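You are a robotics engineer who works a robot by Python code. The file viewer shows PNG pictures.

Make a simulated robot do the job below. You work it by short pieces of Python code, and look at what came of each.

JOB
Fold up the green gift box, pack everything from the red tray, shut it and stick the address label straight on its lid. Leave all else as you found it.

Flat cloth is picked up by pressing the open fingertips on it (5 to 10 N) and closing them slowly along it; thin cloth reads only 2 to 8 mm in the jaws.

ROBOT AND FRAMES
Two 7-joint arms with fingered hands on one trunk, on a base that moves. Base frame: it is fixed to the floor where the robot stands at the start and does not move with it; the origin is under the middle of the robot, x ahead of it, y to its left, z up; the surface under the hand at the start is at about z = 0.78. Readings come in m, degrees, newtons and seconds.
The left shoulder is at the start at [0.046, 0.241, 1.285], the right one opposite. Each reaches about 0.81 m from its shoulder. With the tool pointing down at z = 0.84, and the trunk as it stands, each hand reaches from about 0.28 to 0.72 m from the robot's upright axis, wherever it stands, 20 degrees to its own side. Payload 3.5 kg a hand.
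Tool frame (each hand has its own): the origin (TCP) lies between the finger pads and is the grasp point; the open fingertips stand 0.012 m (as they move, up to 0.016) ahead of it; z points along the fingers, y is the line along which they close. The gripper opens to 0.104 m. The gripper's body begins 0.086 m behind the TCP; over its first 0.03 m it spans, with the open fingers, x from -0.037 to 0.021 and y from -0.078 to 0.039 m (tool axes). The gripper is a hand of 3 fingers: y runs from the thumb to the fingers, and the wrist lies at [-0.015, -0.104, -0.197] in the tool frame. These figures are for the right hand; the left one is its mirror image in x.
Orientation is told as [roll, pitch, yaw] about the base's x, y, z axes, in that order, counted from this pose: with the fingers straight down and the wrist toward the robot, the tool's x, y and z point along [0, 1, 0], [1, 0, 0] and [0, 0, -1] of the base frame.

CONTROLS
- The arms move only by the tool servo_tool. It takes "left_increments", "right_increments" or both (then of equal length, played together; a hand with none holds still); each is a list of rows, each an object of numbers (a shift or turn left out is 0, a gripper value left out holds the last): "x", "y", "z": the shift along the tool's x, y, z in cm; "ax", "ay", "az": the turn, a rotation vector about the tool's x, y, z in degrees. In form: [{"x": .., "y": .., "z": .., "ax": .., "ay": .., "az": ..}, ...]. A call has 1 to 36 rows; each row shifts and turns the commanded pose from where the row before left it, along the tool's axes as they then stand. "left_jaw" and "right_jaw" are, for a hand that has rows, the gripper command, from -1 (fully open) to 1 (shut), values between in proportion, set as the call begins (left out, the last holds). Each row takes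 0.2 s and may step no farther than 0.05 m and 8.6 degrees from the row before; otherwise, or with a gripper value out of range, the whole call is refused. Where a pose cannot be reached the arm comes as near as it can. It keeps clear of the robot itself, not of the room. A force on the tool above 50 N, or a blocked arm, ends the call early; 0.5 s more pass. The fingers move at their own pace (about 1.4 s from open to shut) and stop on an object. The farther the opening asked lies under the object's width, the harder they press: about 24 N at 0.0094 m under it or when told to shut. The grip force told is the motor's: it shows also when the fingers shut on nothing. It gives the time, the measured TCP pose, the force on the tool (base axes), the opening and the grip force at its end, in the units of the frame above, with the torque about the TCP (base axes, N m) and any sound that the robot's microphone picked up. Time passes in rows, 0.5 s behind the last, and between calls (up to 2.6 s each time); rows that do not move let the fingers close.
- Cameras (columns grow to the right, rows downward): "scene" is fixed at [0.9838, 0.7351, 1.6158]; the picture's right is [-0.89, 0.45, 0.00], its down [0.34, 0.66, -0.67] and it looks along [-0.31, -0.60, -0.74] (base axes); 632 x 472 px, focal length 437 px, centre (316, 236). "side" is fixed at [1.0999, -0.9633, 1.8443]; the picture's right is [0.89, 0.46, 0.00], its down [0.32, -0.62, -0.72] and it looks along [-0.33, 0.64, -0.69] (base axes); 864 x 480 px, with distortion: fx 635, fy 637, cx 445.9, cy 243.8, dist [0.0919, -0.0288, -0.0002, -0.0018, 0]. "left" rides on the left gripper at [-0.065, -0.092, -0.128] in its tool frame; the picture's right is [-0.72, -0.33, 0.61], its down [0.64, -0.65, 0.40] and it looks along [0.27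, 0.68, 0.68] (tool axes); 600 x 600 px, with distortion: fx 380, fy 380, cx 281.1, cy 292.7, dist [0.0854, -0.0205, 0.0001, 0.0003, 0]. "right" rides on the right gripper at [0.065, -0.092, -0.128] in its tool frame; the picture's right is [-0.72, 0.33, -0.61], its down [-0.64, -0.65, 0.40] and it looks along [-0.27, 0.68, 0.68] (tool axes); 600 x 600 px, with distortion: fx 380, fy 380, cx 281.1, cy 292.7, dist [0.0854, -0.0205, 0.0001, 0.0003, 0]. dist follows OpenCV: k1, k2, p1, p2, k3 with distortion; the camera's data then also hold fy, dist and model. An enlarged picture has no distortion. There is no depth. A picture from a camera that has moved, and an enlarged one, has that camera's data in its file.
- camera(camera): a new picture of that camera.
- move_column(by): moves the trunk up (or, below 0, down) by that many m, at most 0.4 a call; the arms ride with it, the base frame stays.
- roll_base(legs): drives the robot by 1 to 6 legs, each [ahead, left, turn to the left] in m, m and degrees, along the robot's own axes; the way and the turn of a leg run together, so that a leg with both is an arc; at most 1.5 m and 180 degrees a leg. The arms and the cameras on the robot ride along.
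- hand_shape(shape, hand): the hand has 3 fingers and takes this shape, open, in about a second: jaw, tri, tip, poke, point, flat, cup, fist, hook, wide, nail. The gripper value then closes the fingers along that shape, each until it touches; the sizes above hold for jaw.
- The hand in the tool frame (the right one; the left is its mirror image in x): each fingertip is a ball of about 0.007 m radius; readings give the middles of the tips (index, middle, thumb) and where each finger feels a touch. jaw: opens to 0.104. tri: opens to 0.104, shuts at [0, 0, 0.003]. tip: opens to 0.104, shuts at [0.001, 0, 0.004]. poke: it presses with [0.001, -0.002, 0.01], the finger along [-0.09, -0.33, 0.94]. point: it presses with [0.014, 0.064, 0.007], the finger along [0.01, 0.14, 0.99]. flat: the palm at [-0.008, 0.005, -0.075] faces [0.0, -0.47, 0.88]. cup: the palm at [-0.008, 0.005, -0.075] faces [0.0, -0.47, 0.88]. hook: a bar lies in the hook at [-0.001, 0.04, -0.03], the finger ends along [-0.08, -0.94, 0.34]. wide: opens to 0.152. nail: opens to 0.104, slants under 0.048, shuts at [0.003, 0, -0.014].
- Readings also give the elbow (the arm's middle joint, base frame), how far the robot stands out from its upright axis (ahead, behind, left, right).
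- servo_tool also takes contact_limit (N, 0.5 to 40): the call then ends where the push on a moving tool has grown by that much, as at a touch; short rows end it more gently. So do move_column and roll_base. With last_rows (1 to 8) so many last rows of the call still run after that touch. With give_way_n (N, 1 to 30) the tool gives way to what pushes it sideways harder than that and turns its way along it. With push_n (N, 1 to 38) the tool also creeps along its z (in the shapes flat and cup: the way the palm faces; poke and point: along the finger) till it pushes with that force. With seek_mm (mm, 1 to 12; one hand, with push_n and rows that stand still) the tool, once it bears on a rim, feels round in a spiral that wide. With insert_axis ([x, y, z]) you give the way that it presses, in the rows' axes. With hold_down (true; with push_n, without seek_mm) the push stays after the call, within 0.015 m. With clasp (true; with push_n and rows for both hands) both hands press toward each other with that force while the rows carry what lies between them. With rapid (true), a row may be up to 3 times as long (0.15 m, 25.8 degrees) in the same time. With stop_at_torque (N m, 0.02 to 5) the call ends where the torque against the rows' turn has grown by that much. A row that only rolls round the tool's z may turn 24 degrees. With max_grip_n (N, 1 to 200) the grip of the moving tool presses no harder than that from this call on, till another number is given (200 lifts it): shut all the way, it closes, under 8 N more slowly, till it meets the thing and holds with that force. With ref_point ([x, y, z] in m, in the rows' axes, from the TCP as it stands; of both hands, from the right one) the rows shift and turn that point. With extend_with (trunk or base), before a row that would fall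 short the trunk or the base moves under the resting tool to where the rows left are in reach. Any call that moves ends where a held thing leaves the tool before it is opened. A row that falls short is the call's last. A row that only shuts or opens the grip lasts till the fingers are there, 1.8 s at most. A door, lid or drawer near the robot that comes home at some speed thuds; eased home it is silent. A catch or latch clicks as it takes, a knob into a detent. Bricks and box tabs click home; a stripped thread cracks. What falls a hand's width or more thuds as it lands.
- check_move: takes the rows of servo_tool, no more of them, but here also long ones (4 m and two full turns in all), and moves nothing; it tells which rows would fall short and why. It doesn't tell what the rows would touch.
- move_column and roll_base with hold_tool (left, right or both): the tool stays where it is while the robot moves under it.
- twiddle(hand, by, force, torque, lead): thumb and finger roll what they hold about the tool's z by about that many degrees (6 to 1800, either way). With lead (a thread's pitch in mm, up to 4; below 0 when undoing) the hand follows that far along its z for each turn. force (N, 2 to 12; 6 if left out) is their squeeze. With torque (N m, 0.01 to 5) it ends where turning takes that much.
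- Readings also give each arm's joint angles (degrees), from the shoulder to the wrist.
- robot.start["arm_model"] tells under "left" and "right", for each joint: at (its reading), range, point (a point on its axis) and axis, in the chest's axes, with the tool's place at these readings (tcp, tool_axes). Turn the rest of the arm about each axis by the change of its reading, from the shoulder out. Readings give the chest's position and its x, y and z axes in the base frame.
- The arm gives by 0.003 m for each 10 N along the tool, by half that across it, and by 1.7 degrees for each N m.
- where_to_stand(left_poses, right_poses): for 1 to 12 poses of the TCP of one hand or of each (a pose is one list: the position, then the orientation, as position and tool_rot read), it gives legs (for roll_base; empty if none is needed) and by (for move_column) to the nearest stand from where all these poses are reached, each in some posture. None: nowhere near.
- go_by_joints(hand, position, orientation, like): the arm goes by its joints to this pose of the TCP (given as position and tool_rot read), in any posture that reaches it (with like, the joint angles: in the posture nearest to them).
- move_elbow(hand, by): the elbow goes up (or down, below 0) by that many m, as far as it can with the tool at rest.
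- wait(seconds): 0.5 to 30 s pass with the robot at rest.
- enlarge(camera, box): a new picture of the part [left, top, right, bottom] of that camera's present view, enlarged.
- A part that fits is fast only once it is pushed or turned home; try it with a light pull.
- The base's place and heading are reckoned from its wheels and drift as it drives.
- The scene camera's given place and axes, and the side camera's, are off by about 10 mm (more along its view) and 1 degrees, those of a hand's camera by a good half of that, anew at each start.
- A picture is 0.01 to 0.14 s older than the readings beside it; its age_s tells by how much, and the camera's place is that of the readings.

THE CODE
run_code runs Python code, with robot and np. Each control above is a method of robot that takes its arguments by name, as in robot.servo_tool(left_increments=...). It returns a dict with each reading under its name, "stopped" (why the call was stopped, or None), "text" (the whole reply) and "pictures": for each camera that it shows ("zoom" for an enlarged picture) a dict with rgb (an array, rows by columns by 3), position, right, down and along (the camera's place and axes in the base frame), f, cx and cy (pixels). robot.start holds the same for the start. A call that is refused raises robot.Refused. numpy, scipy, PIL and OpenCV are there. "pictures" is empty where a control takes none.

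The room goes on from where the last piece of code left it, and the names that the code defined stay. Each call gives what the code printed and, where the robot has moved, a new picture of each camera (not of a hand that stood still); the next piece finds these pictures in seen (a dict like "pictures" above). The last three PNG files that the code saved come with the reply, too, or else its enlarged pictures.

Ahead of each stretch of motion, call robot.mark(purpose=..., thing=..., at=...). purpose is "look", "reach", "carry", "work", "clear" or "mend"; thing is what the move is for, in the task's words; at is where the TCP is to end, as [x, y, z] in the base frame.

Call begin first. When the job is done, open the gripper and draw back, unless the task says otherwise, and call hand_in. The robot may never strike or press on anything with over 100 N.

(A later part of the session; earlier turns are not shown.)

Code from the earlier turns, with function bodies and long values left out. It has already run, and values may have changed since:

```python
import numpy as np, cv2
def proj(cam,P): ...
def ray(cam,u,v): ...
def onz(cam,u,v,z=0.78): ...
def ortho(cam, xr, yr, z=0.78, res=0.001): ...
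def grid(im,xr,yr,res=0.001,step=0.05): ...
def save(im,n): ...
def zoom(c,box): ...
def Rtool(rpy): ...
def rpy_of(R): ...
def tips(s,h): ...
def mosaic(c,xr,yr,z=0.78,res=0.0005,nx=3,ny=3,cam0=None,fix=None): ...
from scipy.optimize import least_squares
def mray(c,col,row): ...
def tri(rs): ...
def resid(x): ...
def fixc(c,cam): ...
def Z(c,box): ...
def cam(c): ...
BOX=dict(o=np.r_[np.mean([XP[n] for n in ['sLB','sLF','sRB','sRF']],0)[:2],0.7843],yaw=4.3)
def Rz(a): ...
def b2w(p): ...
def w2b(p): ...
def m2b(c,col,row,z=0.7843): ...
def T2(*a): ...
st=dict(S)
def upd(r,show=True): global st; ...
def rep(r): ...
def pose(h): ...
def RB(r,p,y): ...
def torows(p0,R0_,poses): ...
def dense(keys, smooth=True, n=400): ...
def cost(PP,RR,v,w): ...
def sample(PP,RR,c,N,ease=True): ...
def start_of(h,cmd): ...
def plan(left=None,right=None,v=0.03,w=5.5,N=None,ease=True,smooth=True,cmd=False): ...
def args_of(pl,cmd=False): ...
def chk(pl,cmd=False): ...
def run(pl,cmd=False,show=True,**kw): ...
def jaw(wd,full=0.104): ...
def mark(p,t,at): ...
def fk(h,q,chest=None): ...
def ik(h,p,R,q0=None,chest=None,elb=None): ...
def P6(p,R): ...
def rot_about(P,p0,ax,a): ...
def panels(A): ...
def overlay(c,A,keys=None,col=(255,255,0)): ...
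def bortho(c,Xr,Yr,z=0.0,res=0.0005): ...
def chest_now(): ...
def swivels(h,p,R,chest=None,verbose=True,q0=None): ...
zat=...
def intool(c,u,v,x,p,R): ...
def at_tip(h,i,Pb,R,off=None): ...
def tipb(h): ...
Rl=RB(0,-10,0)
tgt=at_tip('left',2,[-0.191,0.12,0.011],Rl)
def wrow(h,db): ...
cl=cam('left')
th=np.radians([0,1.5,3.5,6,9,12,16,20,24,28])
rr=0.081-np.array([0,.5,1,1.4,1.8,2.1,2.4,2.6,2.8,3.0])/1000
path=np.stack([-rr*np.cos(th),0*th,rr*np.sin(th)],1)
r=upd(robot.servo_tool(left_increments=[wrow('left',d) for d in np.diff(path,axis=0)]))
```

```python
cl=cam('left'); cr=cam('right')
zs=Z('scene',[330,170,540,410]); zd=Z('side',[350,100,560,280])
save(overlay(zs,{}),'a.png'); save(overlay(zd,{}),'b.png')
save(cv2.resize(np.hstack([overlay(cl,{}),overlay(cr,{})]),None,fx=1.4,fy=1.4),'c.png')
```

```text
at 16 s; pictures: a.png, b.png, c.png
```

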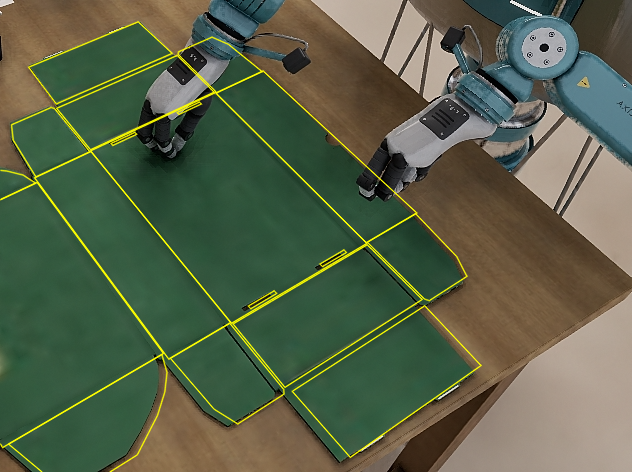

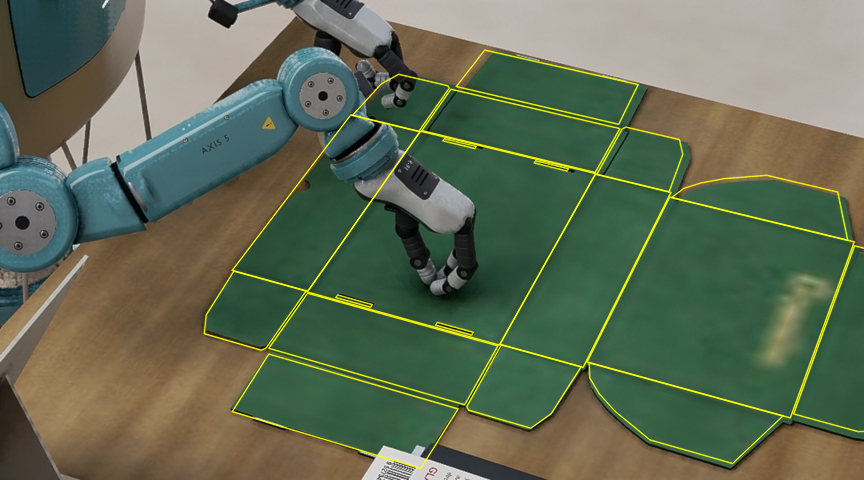

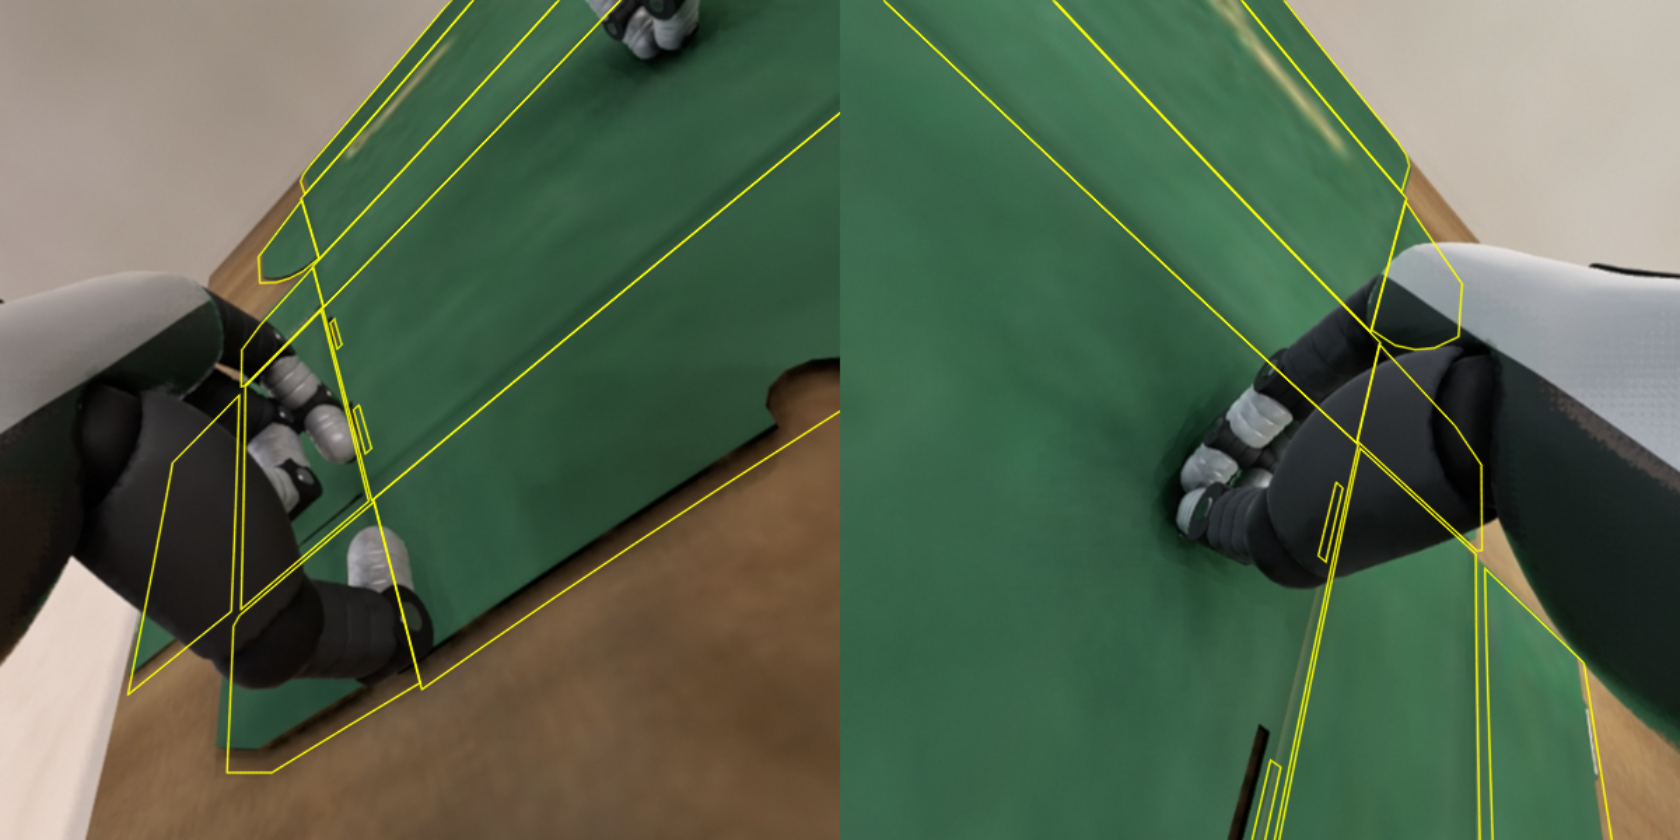

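```python
from scipy.ndimage import map_coordinates, gaussian_filter
def green(im):
    f=im.astype(float)+4; return np.log(f[...,1]/f[...,0])
FREE={'f':[1],'tuck':[0,1,2,3,4,5,6],'dL':[1,2,3,4,5],'dR':[1,2,3,4,5],'iL':[0,1,2],'iR':[0,1,2],'feL':[2,3,4],'feR':[2,3,4],'beL':[2,3,4],'beR':[2,3,4]}
def edgepts(A,E,n=10):
    P=panels(A); a=[];b=[]
    for k,idx in E.items():
        for i in idx:
            p,q=P[k][i],P[k][(i+1)%len(P[k])]
            L=np.linalg.norm(q-p); m=max(2,int(round(L/0.012,1)))
            for t in (np.arange(m)+.5)/m: a.append(p+(q-p)*t); b.append((q-p)/L)
    return np.array(a),np.array(b)
def fit(cs_,A,free,E,pose_free=True,search=(14,8,5,4),verbose=True):
    A=dict(A); G=[gaussian_filter(green(c['rgb']),0.8) for c in cs_]
    def setx(x):
        if pose_free: BOX['o']=np.array([x[0],x[1],BOX['o'][2]]); BOX['yaw']=x[2]
        for k,v in zip(free,x[3:]): A[k]=v
    x=np.r_[BOX['o'][:2],BOX['yaw'],[A.get(k,0) for k in free]]
    for sr in search:
        setx(x); P,D=edgepts(A,E); W=b2w(P); W2=b2w(P+D*0.001); ob=[]
        for c,g in zip(cs_,G):
            uv=proj(c,W); t=proj(c,W2)-uv; t/=np.linalg.norm(t,axis=1)[:,None]; nn=np.stack([-t[:,1],t[:,0]],1)
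            H,Wd=g.shape; d=W-c['position']
            ok=(uv[:,0]>sr)&(uv[:,0]<Wd-sr-1)&(uv[:,1]>sr)&(uv[:,1]<H-sr-1)&(np.hypot(d@c['right'],d@c['down'])<1.2*(d@c['along']))
            s=np.arange(-sr,sr+.1,0.25)
            for i in np.where(ok)[0]:
                q=uv[i]+s[:,None]*nn[i]; v=map_coordinates(g,[q[:,1],q[:,0]],order=1)
                if v.max()<0.35 or v.min()>-0.08: continue
                cr_=np.where((v[:-1]-0.25)*(v[1:]-0.25)<0)[0]
                if len(cr_)!=1: continue
                ob.append((c,i,q[cr_[0]],nn[i],(d[i]@c['along'])/c['f']))
        def f(x):
            setx(x); W=b2w(edgepts(A,E)[0]); pr={id(c):proj(c,W) for c in cs_}
            return np.array([(pr[id(c)][i]-q)@n_*sc*1000 for c,i,q,n_,sc in ob])
        s=least_squares(f,x,loss='cauchy',f_scale=0.7,x_scale=np.r_[.001,.001,.3,[1]*len(free)]); x=s.x
    setx(x)
    if verbose: print('fit',len(ob),'med %.2f mm'%np.median(abs(s.fun)),BOX['o'].round(4),round(BOX['yaw'],2),{k:round(A[k],1) for k in free})
    return A
zs=Z('scene',[170,160,540,440]); zd=Z('side',[350,100,670,300])
E={k:v for k,v in FREE.items() if not k.startswith('f')}
BOX['yaw']=3.0;BOX['o']=BOX['o']+[0.002,0,0]
fit([zs,zd],{},[],E)
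A=fit([zs,zd],{'f':4},['f'],{k:FREE[k] for k in('f','feL','feR')},pose_free=False)
A=fit([cl],{'f':4},['f'],{k:FREE[k] for k in('f','feL','feR')},pose_free=False,search=(30,15,8))
save(overlay(zs,A),'a.png');save(cv2.resize(overlay(cl,A),None,fx=1.5,fy=1.5),'b.png')
z=Z('left',[300,250,600,500]);save(z['rgb'],'c.png')
```

```text
fit 278 med 0.31 mm [0.5461 0.2368 0.7843] 3.0 {}
fit 62 med 0.65 mm [0.5461 0.2368 0.7843] 3.0 {'f': np.float64(0.7)}
fit 17 med 0.44 mm [0.5461 0.2368 0.7843] 3.0 {'f': np.float64(1.2)}
at 16 s; pictures: a.png, b.png, c.png
```

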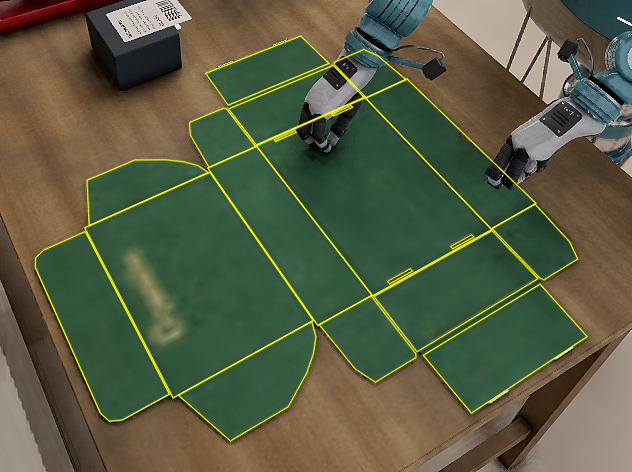

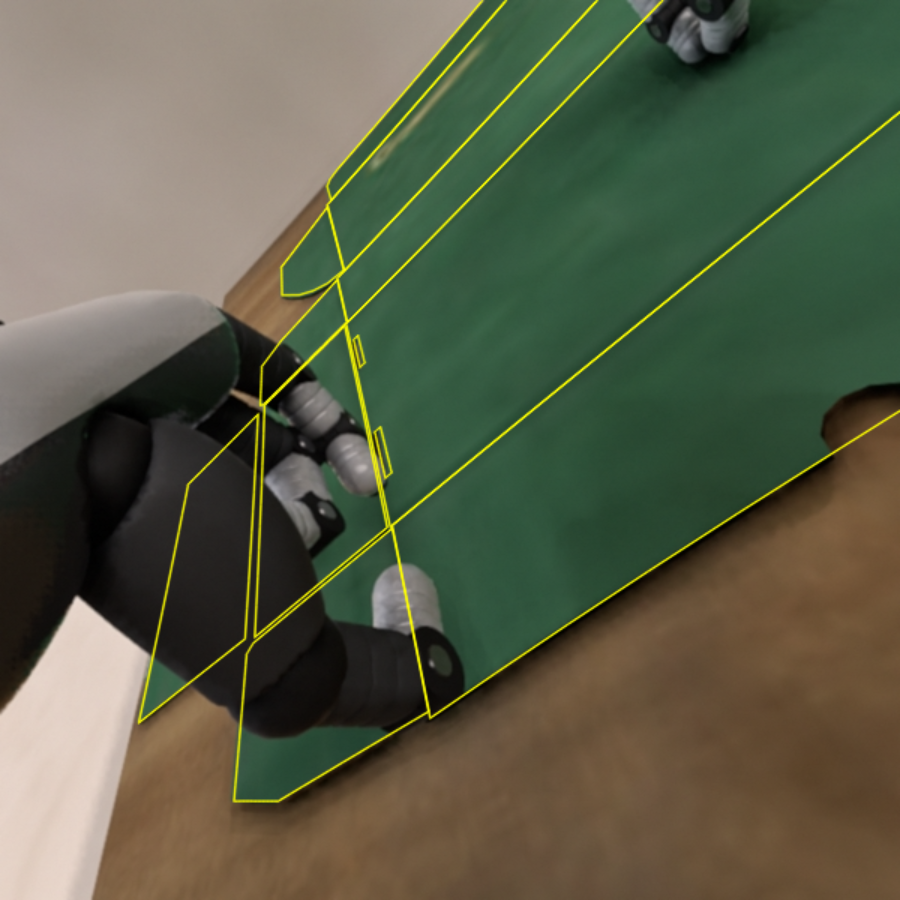

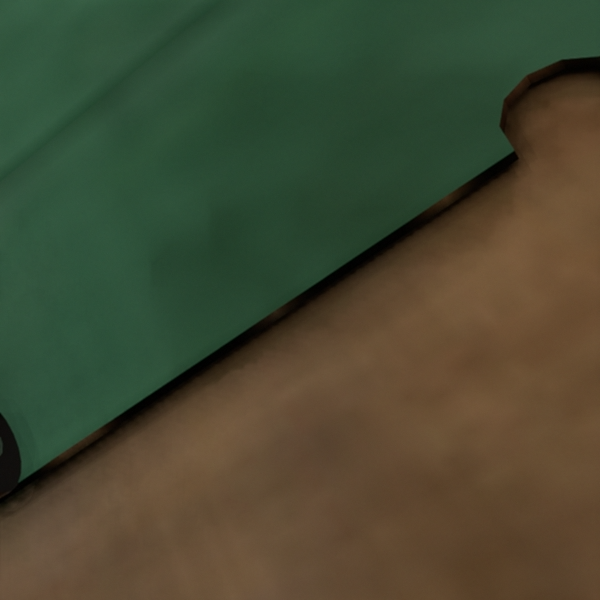

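```python
Rl=RB(0,-10,0)
tgt=at_tip('left',2,[-0.195,0.075,0.018],Rl,off=[-0.001,-0.037,-0.008])
via=at_tip('left',2,[-0.19,0.09,0.034],Rl,off=[-0.001,-0.030,-0.012])
pl=plan(left=[via,tgt],N=5); chk(pl)
mark('mend','green gift box: front wall',tgt[0])
run(pl,left_jaw=jaw(0.06)); print(st['left_fingertips'],tipb('left'))
cl=cam('left'); print(proj(cl,tips(st,'left')))
zt=zat('left',tips(st,'left')[2],100);save(zt['rgb'],'c.png')
```

```text
{'left': 5} every row is in reach
left fingertips at the last pose, as now bent (base frame): [[0.405, 0.304, 0.817], [0.373, 0.313, 0.845], [0.361, 0.301, 0.81]]
t 17.9 stopped: None
  left [0.3866, 0.3045, 0.801] box [-0.1557  0.0759  0.0167] [-0.1, -10.2, 2.7] F [0.4, -0.3, 0.5] w 0.0592 g 0.0 q [25.8, 25.8, -61.7, 129.8, -15.2, -92.2, 61.8]
  right [0.5621, 0.154, 0.7933] box [ 0.0117 -0.0835  0.009 ] [0.5, -0.7, 4.1] F [1.8, -0.9, 9.1] w 0.0042 g 2.8 q [40.5, 10.9, -40.6, 93.7, 4.2, -81.5, 41.6]
   right_still pressing with 10
   right_touch [[0.0078, 0.0059, 0.0086], [-0.0081, 0.004, 0.0114], None]
   left joints allow a turn about the tool's z of [310.0, -50.0]
[[-0.0009, 0.0372, -0.005], [0.009, -0.0034, -0.0471], [0.0002, -0.0384, -0.0065]] [[-0.12    0.0748  0.0282]
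 [-0.1674  0.0851  0.0624]
 [-0.1947  0.0763  0.0163]]
[[242.19376382 303.96260371]
 [172.89460573 352.08974729]
 [289.12426545 443.32994217]]
at 18 s; pictures: scene, left, side, c.png
```

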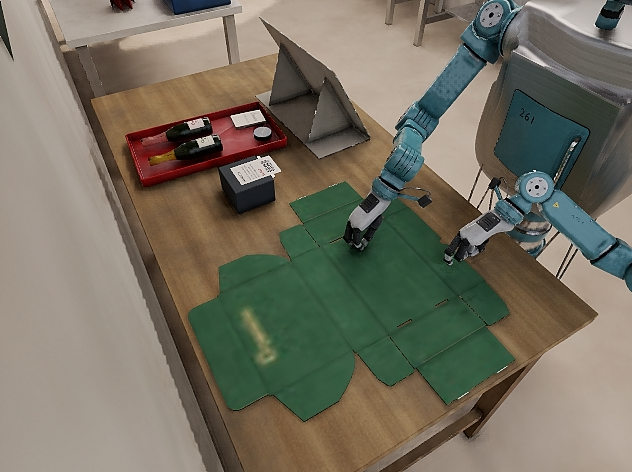

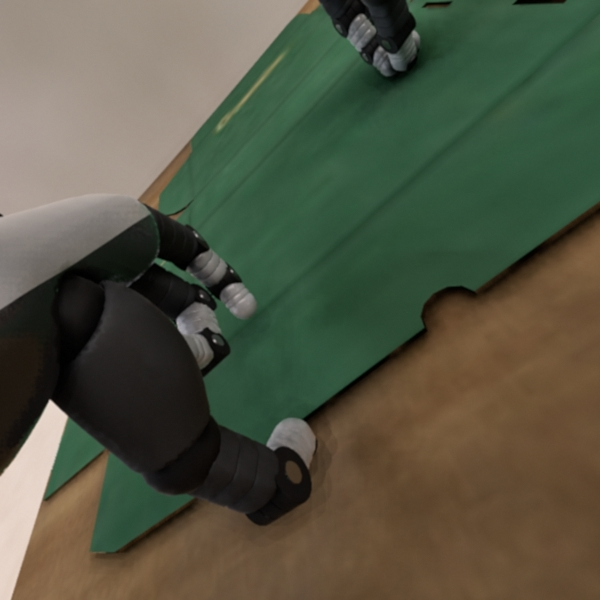

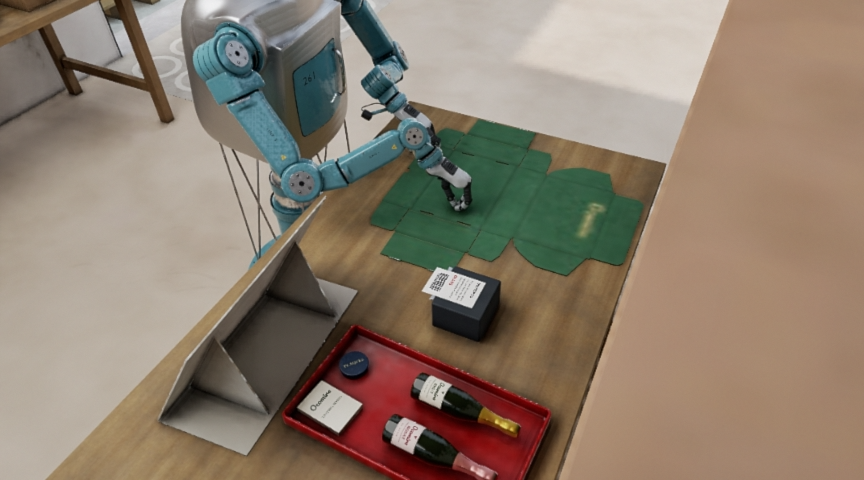

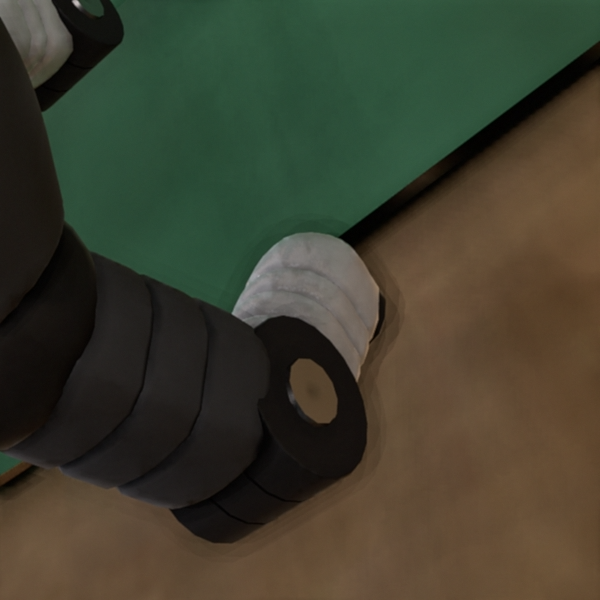

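```python
p,R=pose('left'); dsc=intool(cl,293,472,-0.009,p,R); tp=np.array(st['left_fingertips'][2]); sl=np.degrees(np.arctan2(tp[1]-dsc[1],tp[2]-dsc[2])); print(dsc,sl)
for u,v in [(330,398),(400,347),(520,260),(590,210)]: print(w2b(onz(cl,u,v,0.7843)).round(4))
pit=float(np.clip(60-sl,7,22)); print(pit)
Rl=RB(0,-pit,0)
mark('work','green gift box: hold the floor down',pose('right')[0])
r=upd(robot.servo_tool(right_increments=[{}]*3,push_n=18,hold_down=True),False)
tgt=at_tip('left',2,[-0.187,0.075,0.008],Rl)
mark('reach','green gift box: front wall',tgt[0])
run(plan(left=[tgt],N=3),show=False)
r=upd(robot.servo_tool(left_increments=[{}]*5,push_n=4)); print(tipb('left'),st['left_fingertips'])
```

```text
[-0.009  -0.0555 -0.0254] 42.13759477388826
[-0.1769  0.0616  0.    ]
[-0.1774  0.0254  0.    ]
[-0.1774 -0.0259  0.    ]
[-0.1774 -0.0504  0.    ]
17.86240522611174
t 22.4 stopped: None
  left [0.3973, 0.3049, 0.7934] box [-0.145   0.0758  0.0091] [-0.2, -17.6, 3.2] F [-1.3, 0.0, 4.9] w 0.0597 g 0.1 q [23.8, 27.1, -64.4, 127.0, -25.0, -85.6, 65.8]
  right [0.562, 0.1536, 0.7939] box [ 0.0115 -0.0839  0.0096] [0.6, -1.2, 4.1] F [2.0, 0.2, 17.1] w 0.0052 g 3.1 q [40.4, 10.9, -40.6, 93.5, 4.0, -80.9, 41.6]
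   left_mean force [-0.84, 0.02, 3.28]
   left_touch [None, None, [0.0034, -0.0356, 0.0027]]
   right_mean force [1.68, -0.56, 17.31]
   right_still pressing with 18
   right_touch [[0.0082, 0.0048, 0.0088], [-0.0104, 0.005, 0.0107], [0.0028, -0.0069, 0.0106]]
   left joints allow a turn about the tool's z of [320.0, -60.0]
[[-0.1111  0.075   0.0251]
 [-0.1625  0.0849  0.0529]
 [-0.1836  0.0759  0.0037]] [[-0.0009, 0.0372, -0.005], [0.009, -0.0034, -0.0471], [0.0002, -0.0384, -0.0065]]
at 22 s; pictures: scene, left, side
```

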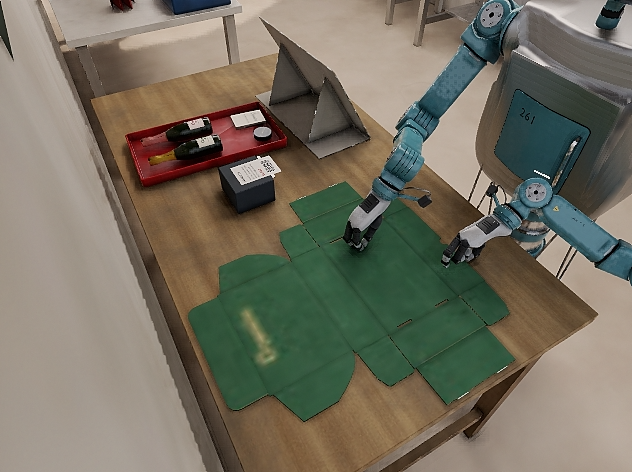

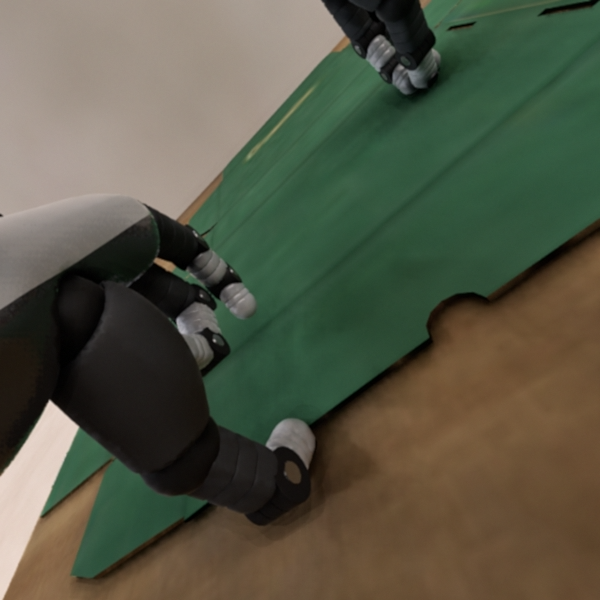

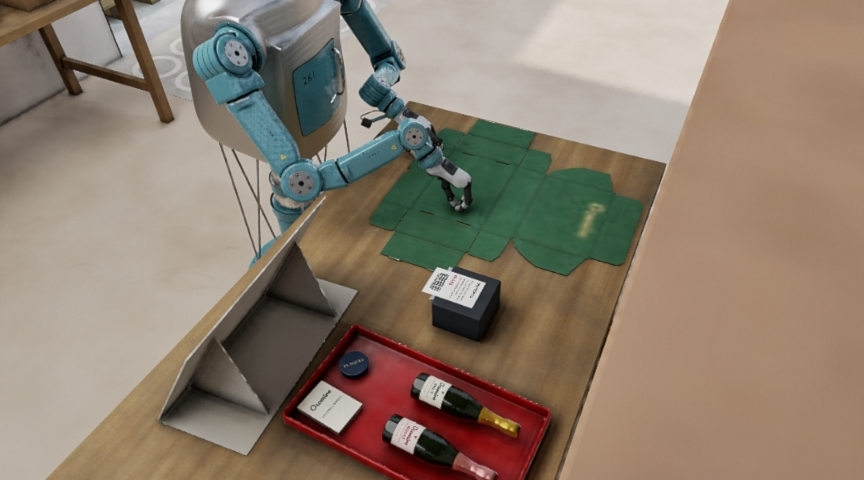

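```python
def touchb(h):
    p,R=pose(h); return [None if t is None else w2b(p+R@np.array(t)).round(4) for t in st.get(h+'_touch',[None]*3)]
def upd(r,show=True):
    global st
    for h in('left','right'): st.pop(h+'_touch',None)
    for k,v in r.items():
        if k not in('pictures','text'): st[k]=v
    if show: rep(r)
    return r
mark('work','green gift box: front wall',pose('left')[0]+[0.005,0,0])
r=upd(robot.servo_tool(left_increments=[wrow('left',[0.001,0,0])]*5,contact_limit=6)); print(tipb('left'),touchb('left'),st['left_fingertips'])
cl=cam('left')
for u,v in [(330,412),(400,363),(520,278),(590,228)]: print(w2b(onz(cl,u,v,0.7843)).round(4))
zt=zat('left',tips(st,'left')[2],60);save(zt['rgb'],'c.png')
```

```text
t 24.0 stopped: stopped in row 5 (left hand): the force on the tool changed by as much as was asked; the commanded pose now lies on the row's line, as far along as the tool got
  left [0.3985, 0.3044, 0.7944] box [-0.1438  0.0752  0.0101] [-0.1, -17.1, 3.0] F [-1.9, 1.3, 5.1] w 0.0599 g 0.1 q [24.1, 26.8, -64.0, 126.8, -24.0, -85.6, 65.3]
  right [0.5621, 0.1537, 0.7941] box [ 0.0117 -0.0838  0.0098] [0.7, -1.3, 4.1] F [2.8, -1.4, 18.3] w 0.005 g 0.7 q [40.3, 10.9, -40.6, 93.5, 3.9, -80.8, 41.6]
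   left_touch [None, None, [0.0018, -0.0363, 0.0033]]
   right_still pressing with 18
   right_touch [[0.0087, 0.0063, 0.0109], None, [0.0026, -0.0063, 0.0089]]
   left joints allow a turn about the tool's z of [320.0, -60.0]
   stopped in row 5 (left hand) the force on the tool changed by as much as was asked; the commanded pose now lies on the row's line, as far along as the tool got
[[-0.1098  0.0743  0.0258]
 [-0.1609  0.0843  0.0541]
 [-0.1825  0.0754  0.005 ]] [None, None, array([-0.1776,  0.077 , -0.0037])] [[-0.0009, 0.0372, -0.005], [0.009, -0.0034, -0.0471], [0.0002, -0.0384, -0.0065]]
[-0.1756  0.0591  0.    ]
[-0.1765  0.0269  0.    ]
[-0.1765 -0.019   0.    ]
[-0.1762 -0.0412  0.    ]
at 24 s; pictures: scene, side, c.png
```

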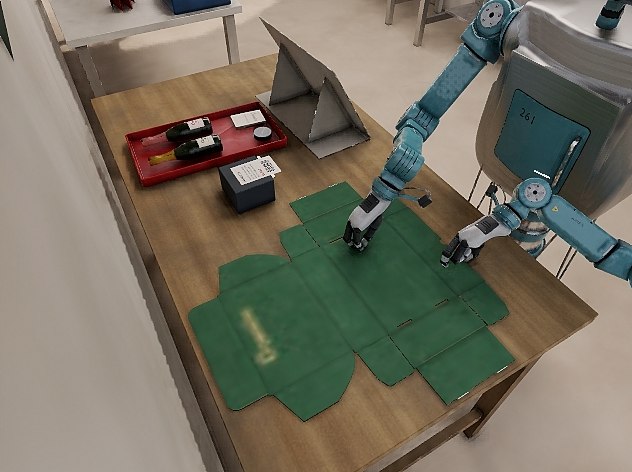

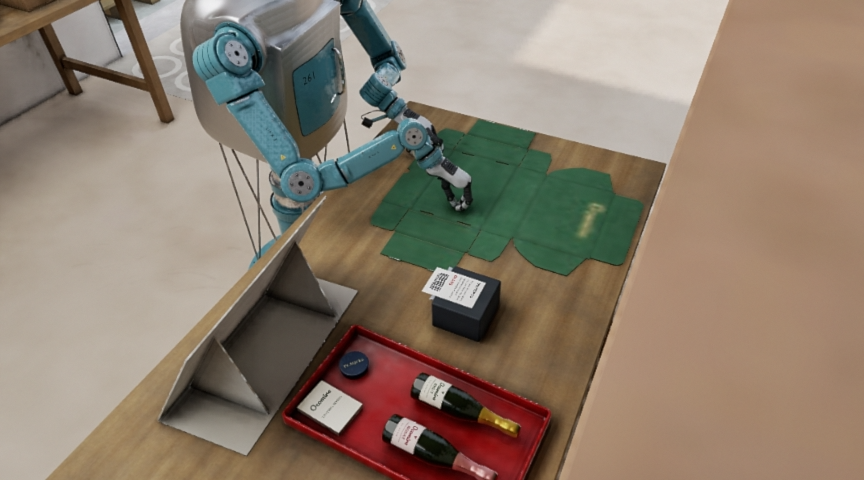

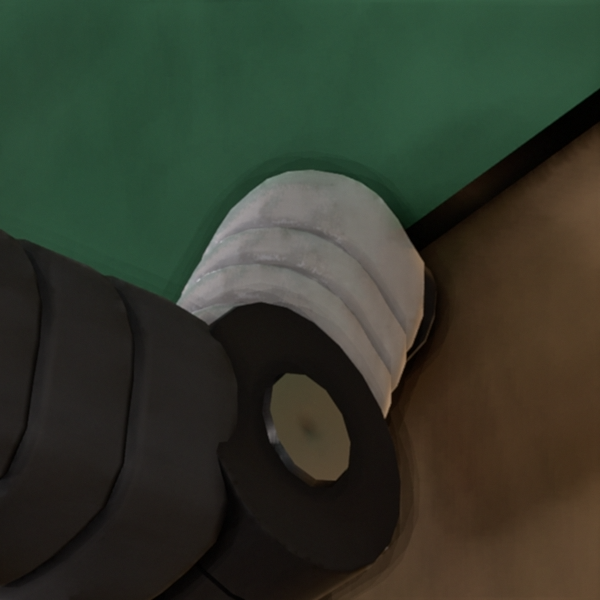

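```python
def edge_now(h='left'):
    c=cam(h); o=dict(BOX)
    A=fit([c],{'f':1},['f'],{k:FREE[k] for k in('f','feL','feR')},pose_free=False,search=(20,10,6)); return A
edge_now()
r=upd(robot.servo_tool(left_increments=[wrow('left',[0.001,0,0])]*4,push_n=2)); print(tipb('left'),touchb('left'),st['left_fingertips'])
edge_now()
zt=zat('left',tips(st,'left')[2],60);save(zt['rgb'],'c.png')
```

```text
fit 19 med 0.48 mm [0.5461 0.2368 0.7843] 3.0 {'f': np.float64(0.2)}
t 25.3 stopped: None
  left [0.4012, 0.3056, 0.7969] box [-0.1411  0.0763  0.0126] [0.0, -17.5, 3.4] F [-3.9, -0.5, 2.3] w 0.0602 g 0.0 q [24.2, 26.5, -63.8, 126.6, -24.5, -85.8, 65.2]
  right [0.5618, 0.1537, 0.7941] box [ 0.0114 -0.0838  0.0098] [0.7, -1.3, 4.1] F [2.4, -0.5, 17.8] w 0.0035 g 2.9 q [40.3, 10.9, -40.6, 93.6, 3.9, -80.8, 41.7]
   left_touch [None, None, [-0.0001, -0.0382, 0.0022]]
   right_still pressing with 18
   right_touch [[0.0088, 0.0067, 0.0099], None, [0.0033, -0.006, 0.0092]]
   left joints allow a turn about the tool's z of [320.0, -60.0]
[[-0.1071  0.0756  0.0286]
 [-0.1586  0.0851  0.0565]
 [-0.1809  0.0761  0.0057]] [None, None, array([-0.1769,  0.0759, -0.001 ])] [[-0.0009, 0.0372, -0.005], [0.009, -0.0034, -0.0471], [0.0001, -0.04, -0.0054]]
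fit 20 med 0.45 mm [0.5461 0.2368 0.7843] 3.0 {'f': np.float64(-0.3)}
at 25 s; pictures: scene, side, c.png
```

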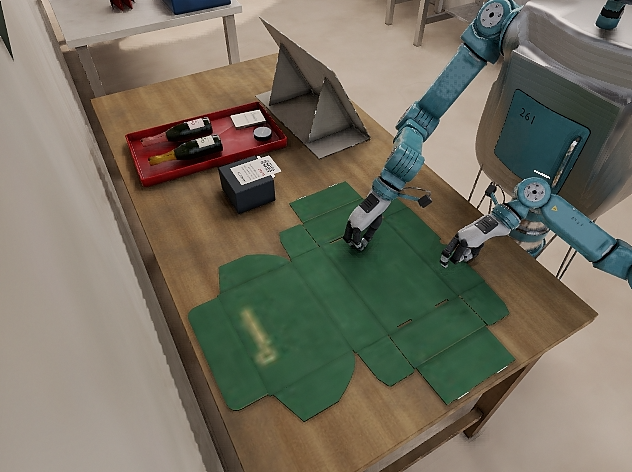

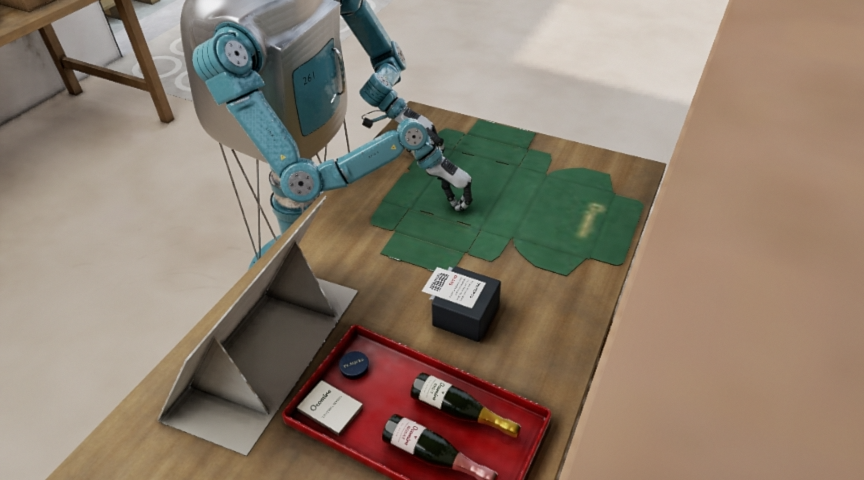

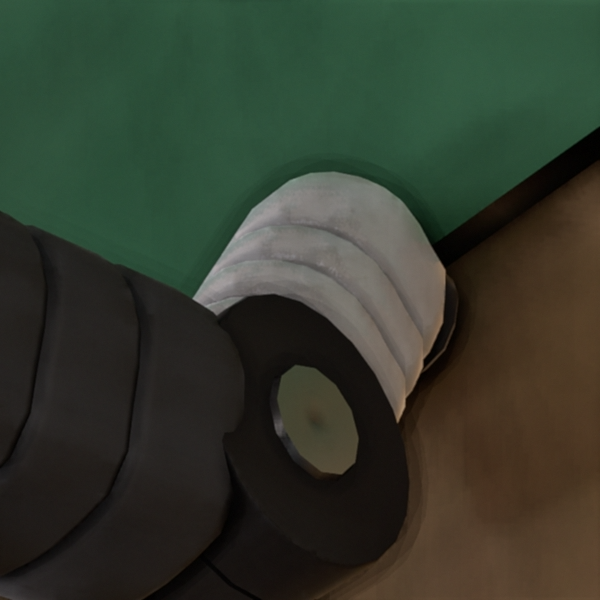

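```python
th=np.radians([0,1,2.5,4.5,7,10]); rr=0.081-np.array([0,.6,1.0,1.3,1.5,1.7])/1000
path=np.stack([-rr*np.cos(th),0*th,rr*np.sin(th)],1)
mark('work','green gift box: front wall',pose('left')[0]+Rz(3)@(path[-1]-path[0]))
r=upd(robot.servo_tool(left_increments=[wrow('left',d) for d in np.diff(path,axis=0)]+[{}]*2)); print(tipb('left'),touchb('left'),st['left_fingertips'])
zt=zat('left',tips(st,'left')[2],60);save(zt['rgb'],'c.png')
```

```text
t 27.2 stopped: None
  left [0.4055, 0.3047, 0.8091] box [-0.1368  0.0751  0.0248] [0.0, -17.6, 3.4] F [0.0, 0.8, -0.3] w 0.06 g 0.0 q [25.2, 26.0, -62.7, 128.2, -23.1, -87.6, 63.5]
  right [0.5618, 0.1552, 0.7932] box [ 0.0114 -0.0823  0.0089] [0.8, -1.3, 4.1] F [3.5, 0.4, 19.0] w 0.0042 g 0.0 q [40.3, 10.8, -40.6, 93.5, 3.9, -80.8, 41.7]
   left_mean force [-0.04, 0.05, 0.11]
   right_mean force [2.43, 0.0, 18.75]
   right_still pressing with 18
   right_touch [[0.0089, 0.0064, 0.011], [-0.0105, 0.004, 0.0109], [0.003, -0.0068, 0.0104]]
   left joints allow a turn about the tool's z of [320.0, -60.0]
[[-0.1029  0.0745  0.0408]
 [-0.1544  0.084   0.0687]
 [-0.1743  0.0746  0.0189]] [None, None, None] [[-0.0009, 0.0372, -0.005], [0.009, -0.0034, -0.0471], [-0.0003, -0.0375, -0.0057]]
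at 27 s; pictures: scene, left, side, c.png
```

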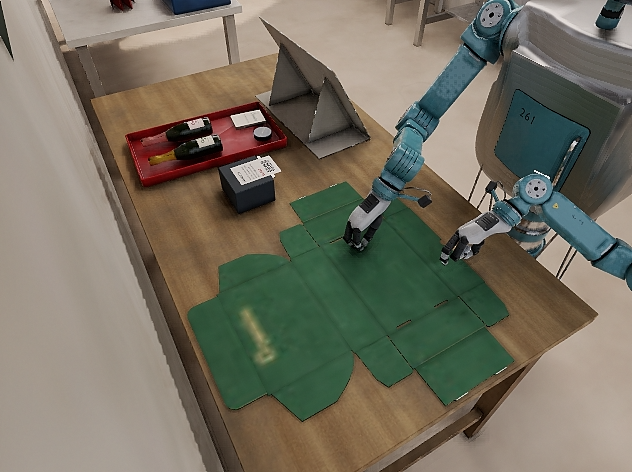

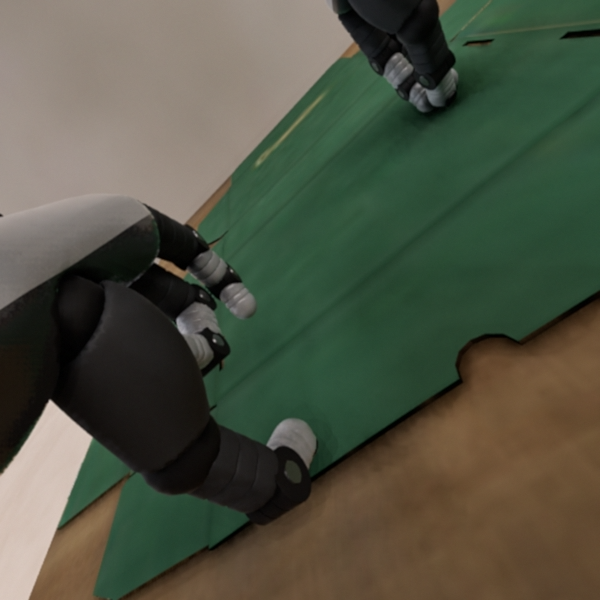

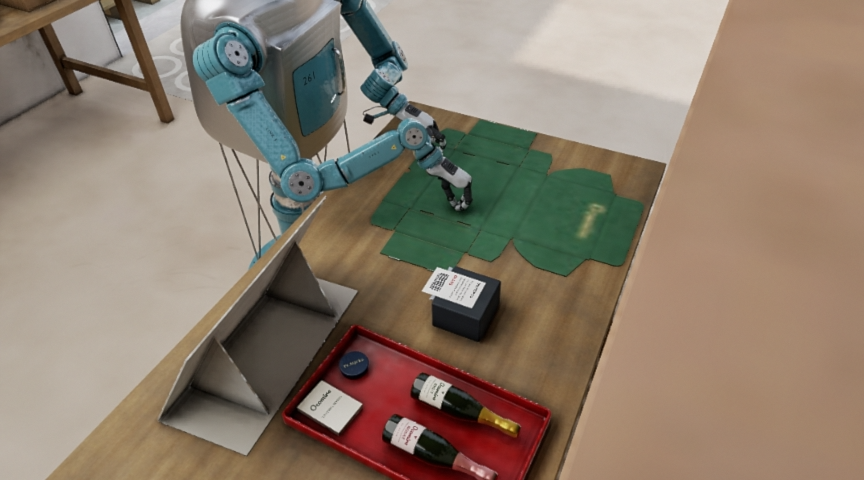

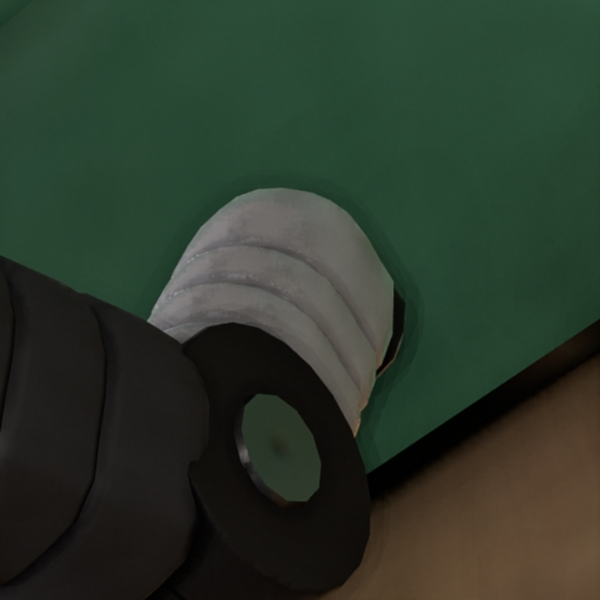

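```python
cs=cam('scene');cd=cam('side')
print('other table leg',onz(cd,166,120,0).round(2),onz(cd,73,94,0).round(2),'own leg',onz(cs,470,438,0).round(2))
zs=Z('scene',[170,160,540,440]); zd=Z('side',[350,100,670,300])
fit([zs,zd],{},[],{k:v for k,v in FREE.items() if not k.startswith('f')})
fit([zs,zd],{'f':1},['f'],{k:FREE[k] for k in('f','feL','feR')},pose_free=False)
z=Z('scene',[420,260,632,472]); save(z['rgb'],'a.png')
for u,v in [(597,315),(450,408),(330,470)]: print(onz(cs,u,v,.78).round(4))
```

```text
other table leg [-1.48  0.91  0.  ] [-2.08  0.87  0.  ] own leg [0.27 0.52 0.  ]
fit 276 med 0.35 mm [0.5471 0.2374 0.7843] 2.57 {}
fit 62 med 0.57 mm [0.5471 0.2374 0.7843] 2.57 {'f': np.float64(-0.3)}
[0.2045 0.5467 0.78  ]
[0.6163 0.5601 0.78  ]
[0.8644 0.55   0.78  ]
at 27 s; pictures: a.png
```

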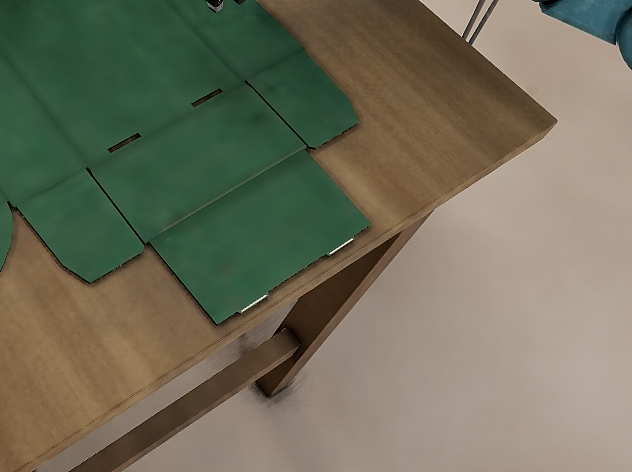

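```python
dW=np.array([-0.188,0.138,0]); hd=st['robot x, y, heading'][2]; d=Rz(-hd)@dW
p_before=pose('right')[0]
mark('carry','green gift box: slide the blank to the table corner',p_before+dW)
r=upd(robot.roll_base(legs=[[float(d[0]),float(d[1]),0.0]])); print(st['robot x, y, heading'],pose('right')[0]-p_before)
BOX['o']=BOX['o']+np.r_[(pose('right')[0]-p_before)[:2],0]
zs=Z('scene',[260,140,632,440]); zd=Z('side',[280,60,620,260])
save(overlay(zs,{}),'a.png');save(overlay(zd,{}),'b.png')
```

```text
t 29.3 stopped: stopped in leg 1: the held thing left the tool; the commanded pose is now the measured one
  left [0.3643, 0.3353, 0.8094] box [-0.1783  0.106   0.0251] [-0.1, -17.5, 3.4] F [0.4, -0.6, -0.1] w 0.06 g 0.1 q [25.2, 26.0, -62.7, 128.2, -23.0, -87.6, 63.5]
  right [0.526, 0.1801, 0.7961] box [-0.0237 -0.0563  0.0118] [0.8, -1.7, 3.8] F [0.5, -1.0, 0.1] w 0.0034 g 0.0 q [40.4, 11.1, -40.3, 93.8, 3.6, -80.7, 41.7]
   stopped in leg 1 the held thing left the tool; the commanded pose is now the measured one
[-0.049, 0.2247, 4.2] [-0.0358  0.0249  0.0029]
at 29 s; pictures: scene, right, left, side, a.png, b.png
```

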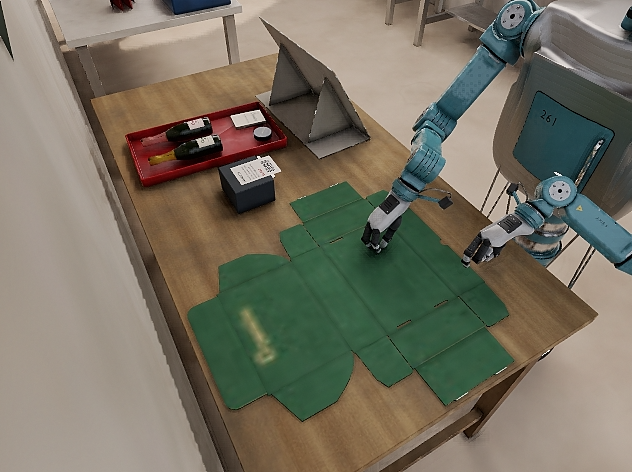

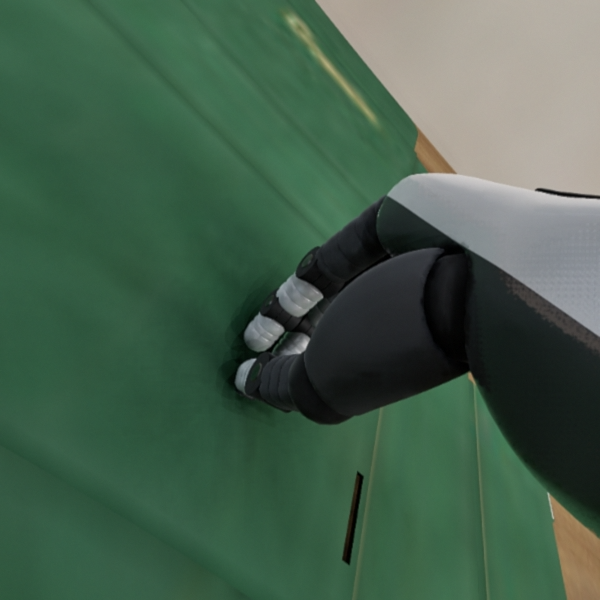

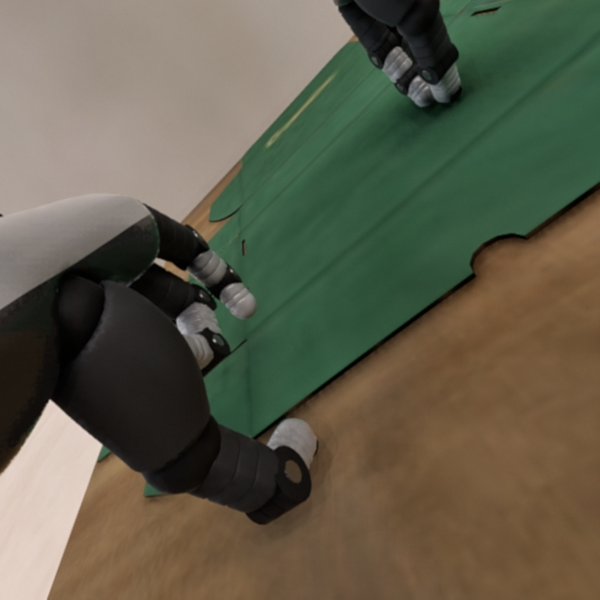

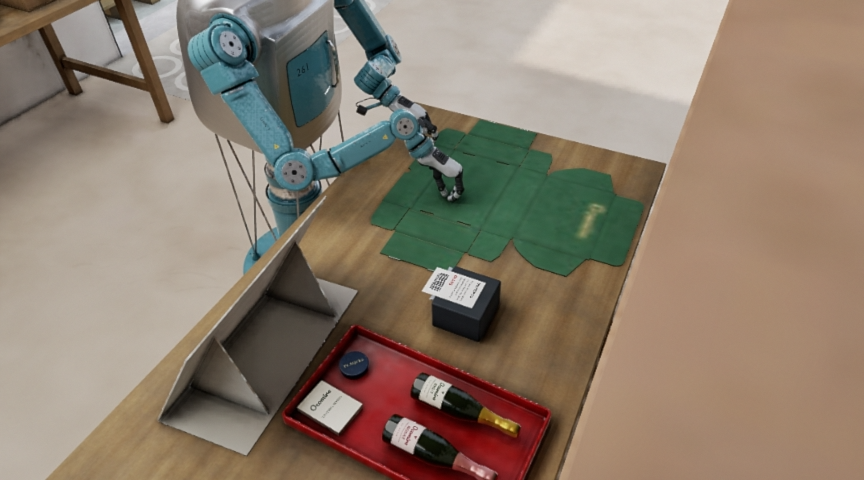

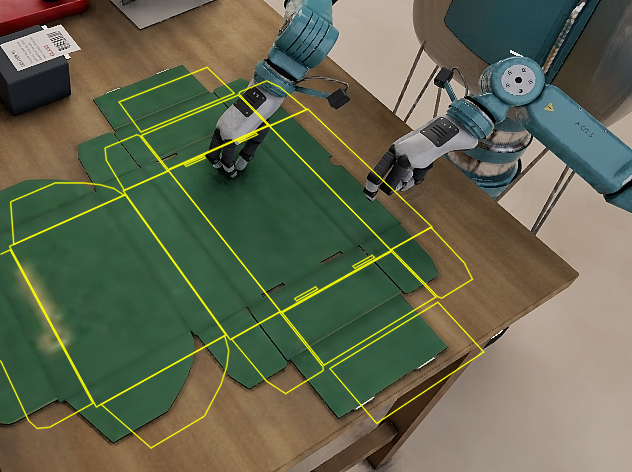

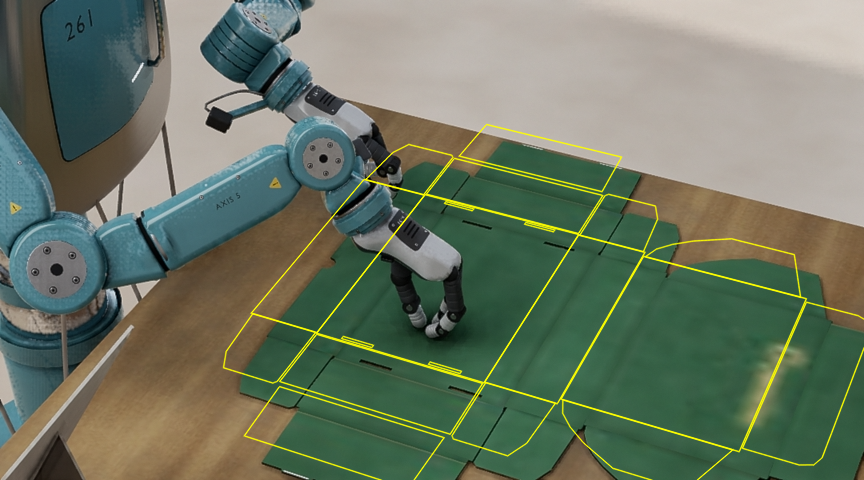

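```python
BOX['o']=np.array([0.5471,0.2374,0.7843])
mark('mend','green gift box: slide the blank',b2w([0.03,-0.06,0.012]))
pl=plan(right=[(b2w([-0.005,-0.058,0.024]),RB(0,0,0)),(b2w([0.028,-0.06,0.022]),RB(0,0,0)),(b2w([0.03,-0.06,0.0135]),RB(0,0,0))],N=8,ease=False); chk(pl)
run(pl,right_jaw=-1,show=False)
mark('carry','green gift box: slide the blank to the table corner',pose('right')[0]+[-0.04,0.027,0])
d=Rz(-BOX['yaw'])@np.array([-0.04,0.027,0])
r=upd(robot.servo_tool(right_increments=[{}]*4+[wrow('right',d*k) for k in(.1,.2,.2,.2,.2,.1)],push_n=8,hold_down=True)); print(st['right_fingertips'])
zs=Z('scene',[170,160,540,440]); save(overlay(zs,{}),'a.png')
```

```text
{'right': 8} every row is in reach
right fingertips at the last pose, as now bent (base frame): [[0.588, 0.185, 0.793], [0.589, 0.168, 0.793], [0.57, 0.178, 0.794]]
t 33.8 stopped: None
  left [0.3642, 0.3354, 0.8094] box [-0.1783  0.1061  0.0251] [-0.1, -17.5, 3.4] F [0.4, -0.3, -0.8] w 0.06 g 0.0 q [25.2, 26.1, -62.7, 128.2, -23.0, -87.5, 63.5]
  right [0.5429, 0.2046, 0.7926] box [-0.0057 -0.0326  0.0083] [-0.1, -1.2, 2.2] F [3.3, -1.8, 8.2] w 0.1016 g 0.0 q [45.6, 7.2, -44.1, 84.9, 3.0, -79.6, 45.4]
   right_still pressing with 8
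   right_touch [None, [-0.01, 0.0625, 0.011], [-0.0009, -0.0601, 0.0087]]
   right joints allow a turn about the tool's z of [80.0, -100.0]
[[0.0056, 0.0577, 0.0029], [-0.0117, 0.0603, 0.0043], [-0.0006, -0.0597, 0.0012]]
at 34 s; pictures: scene, right, side, a.png
```

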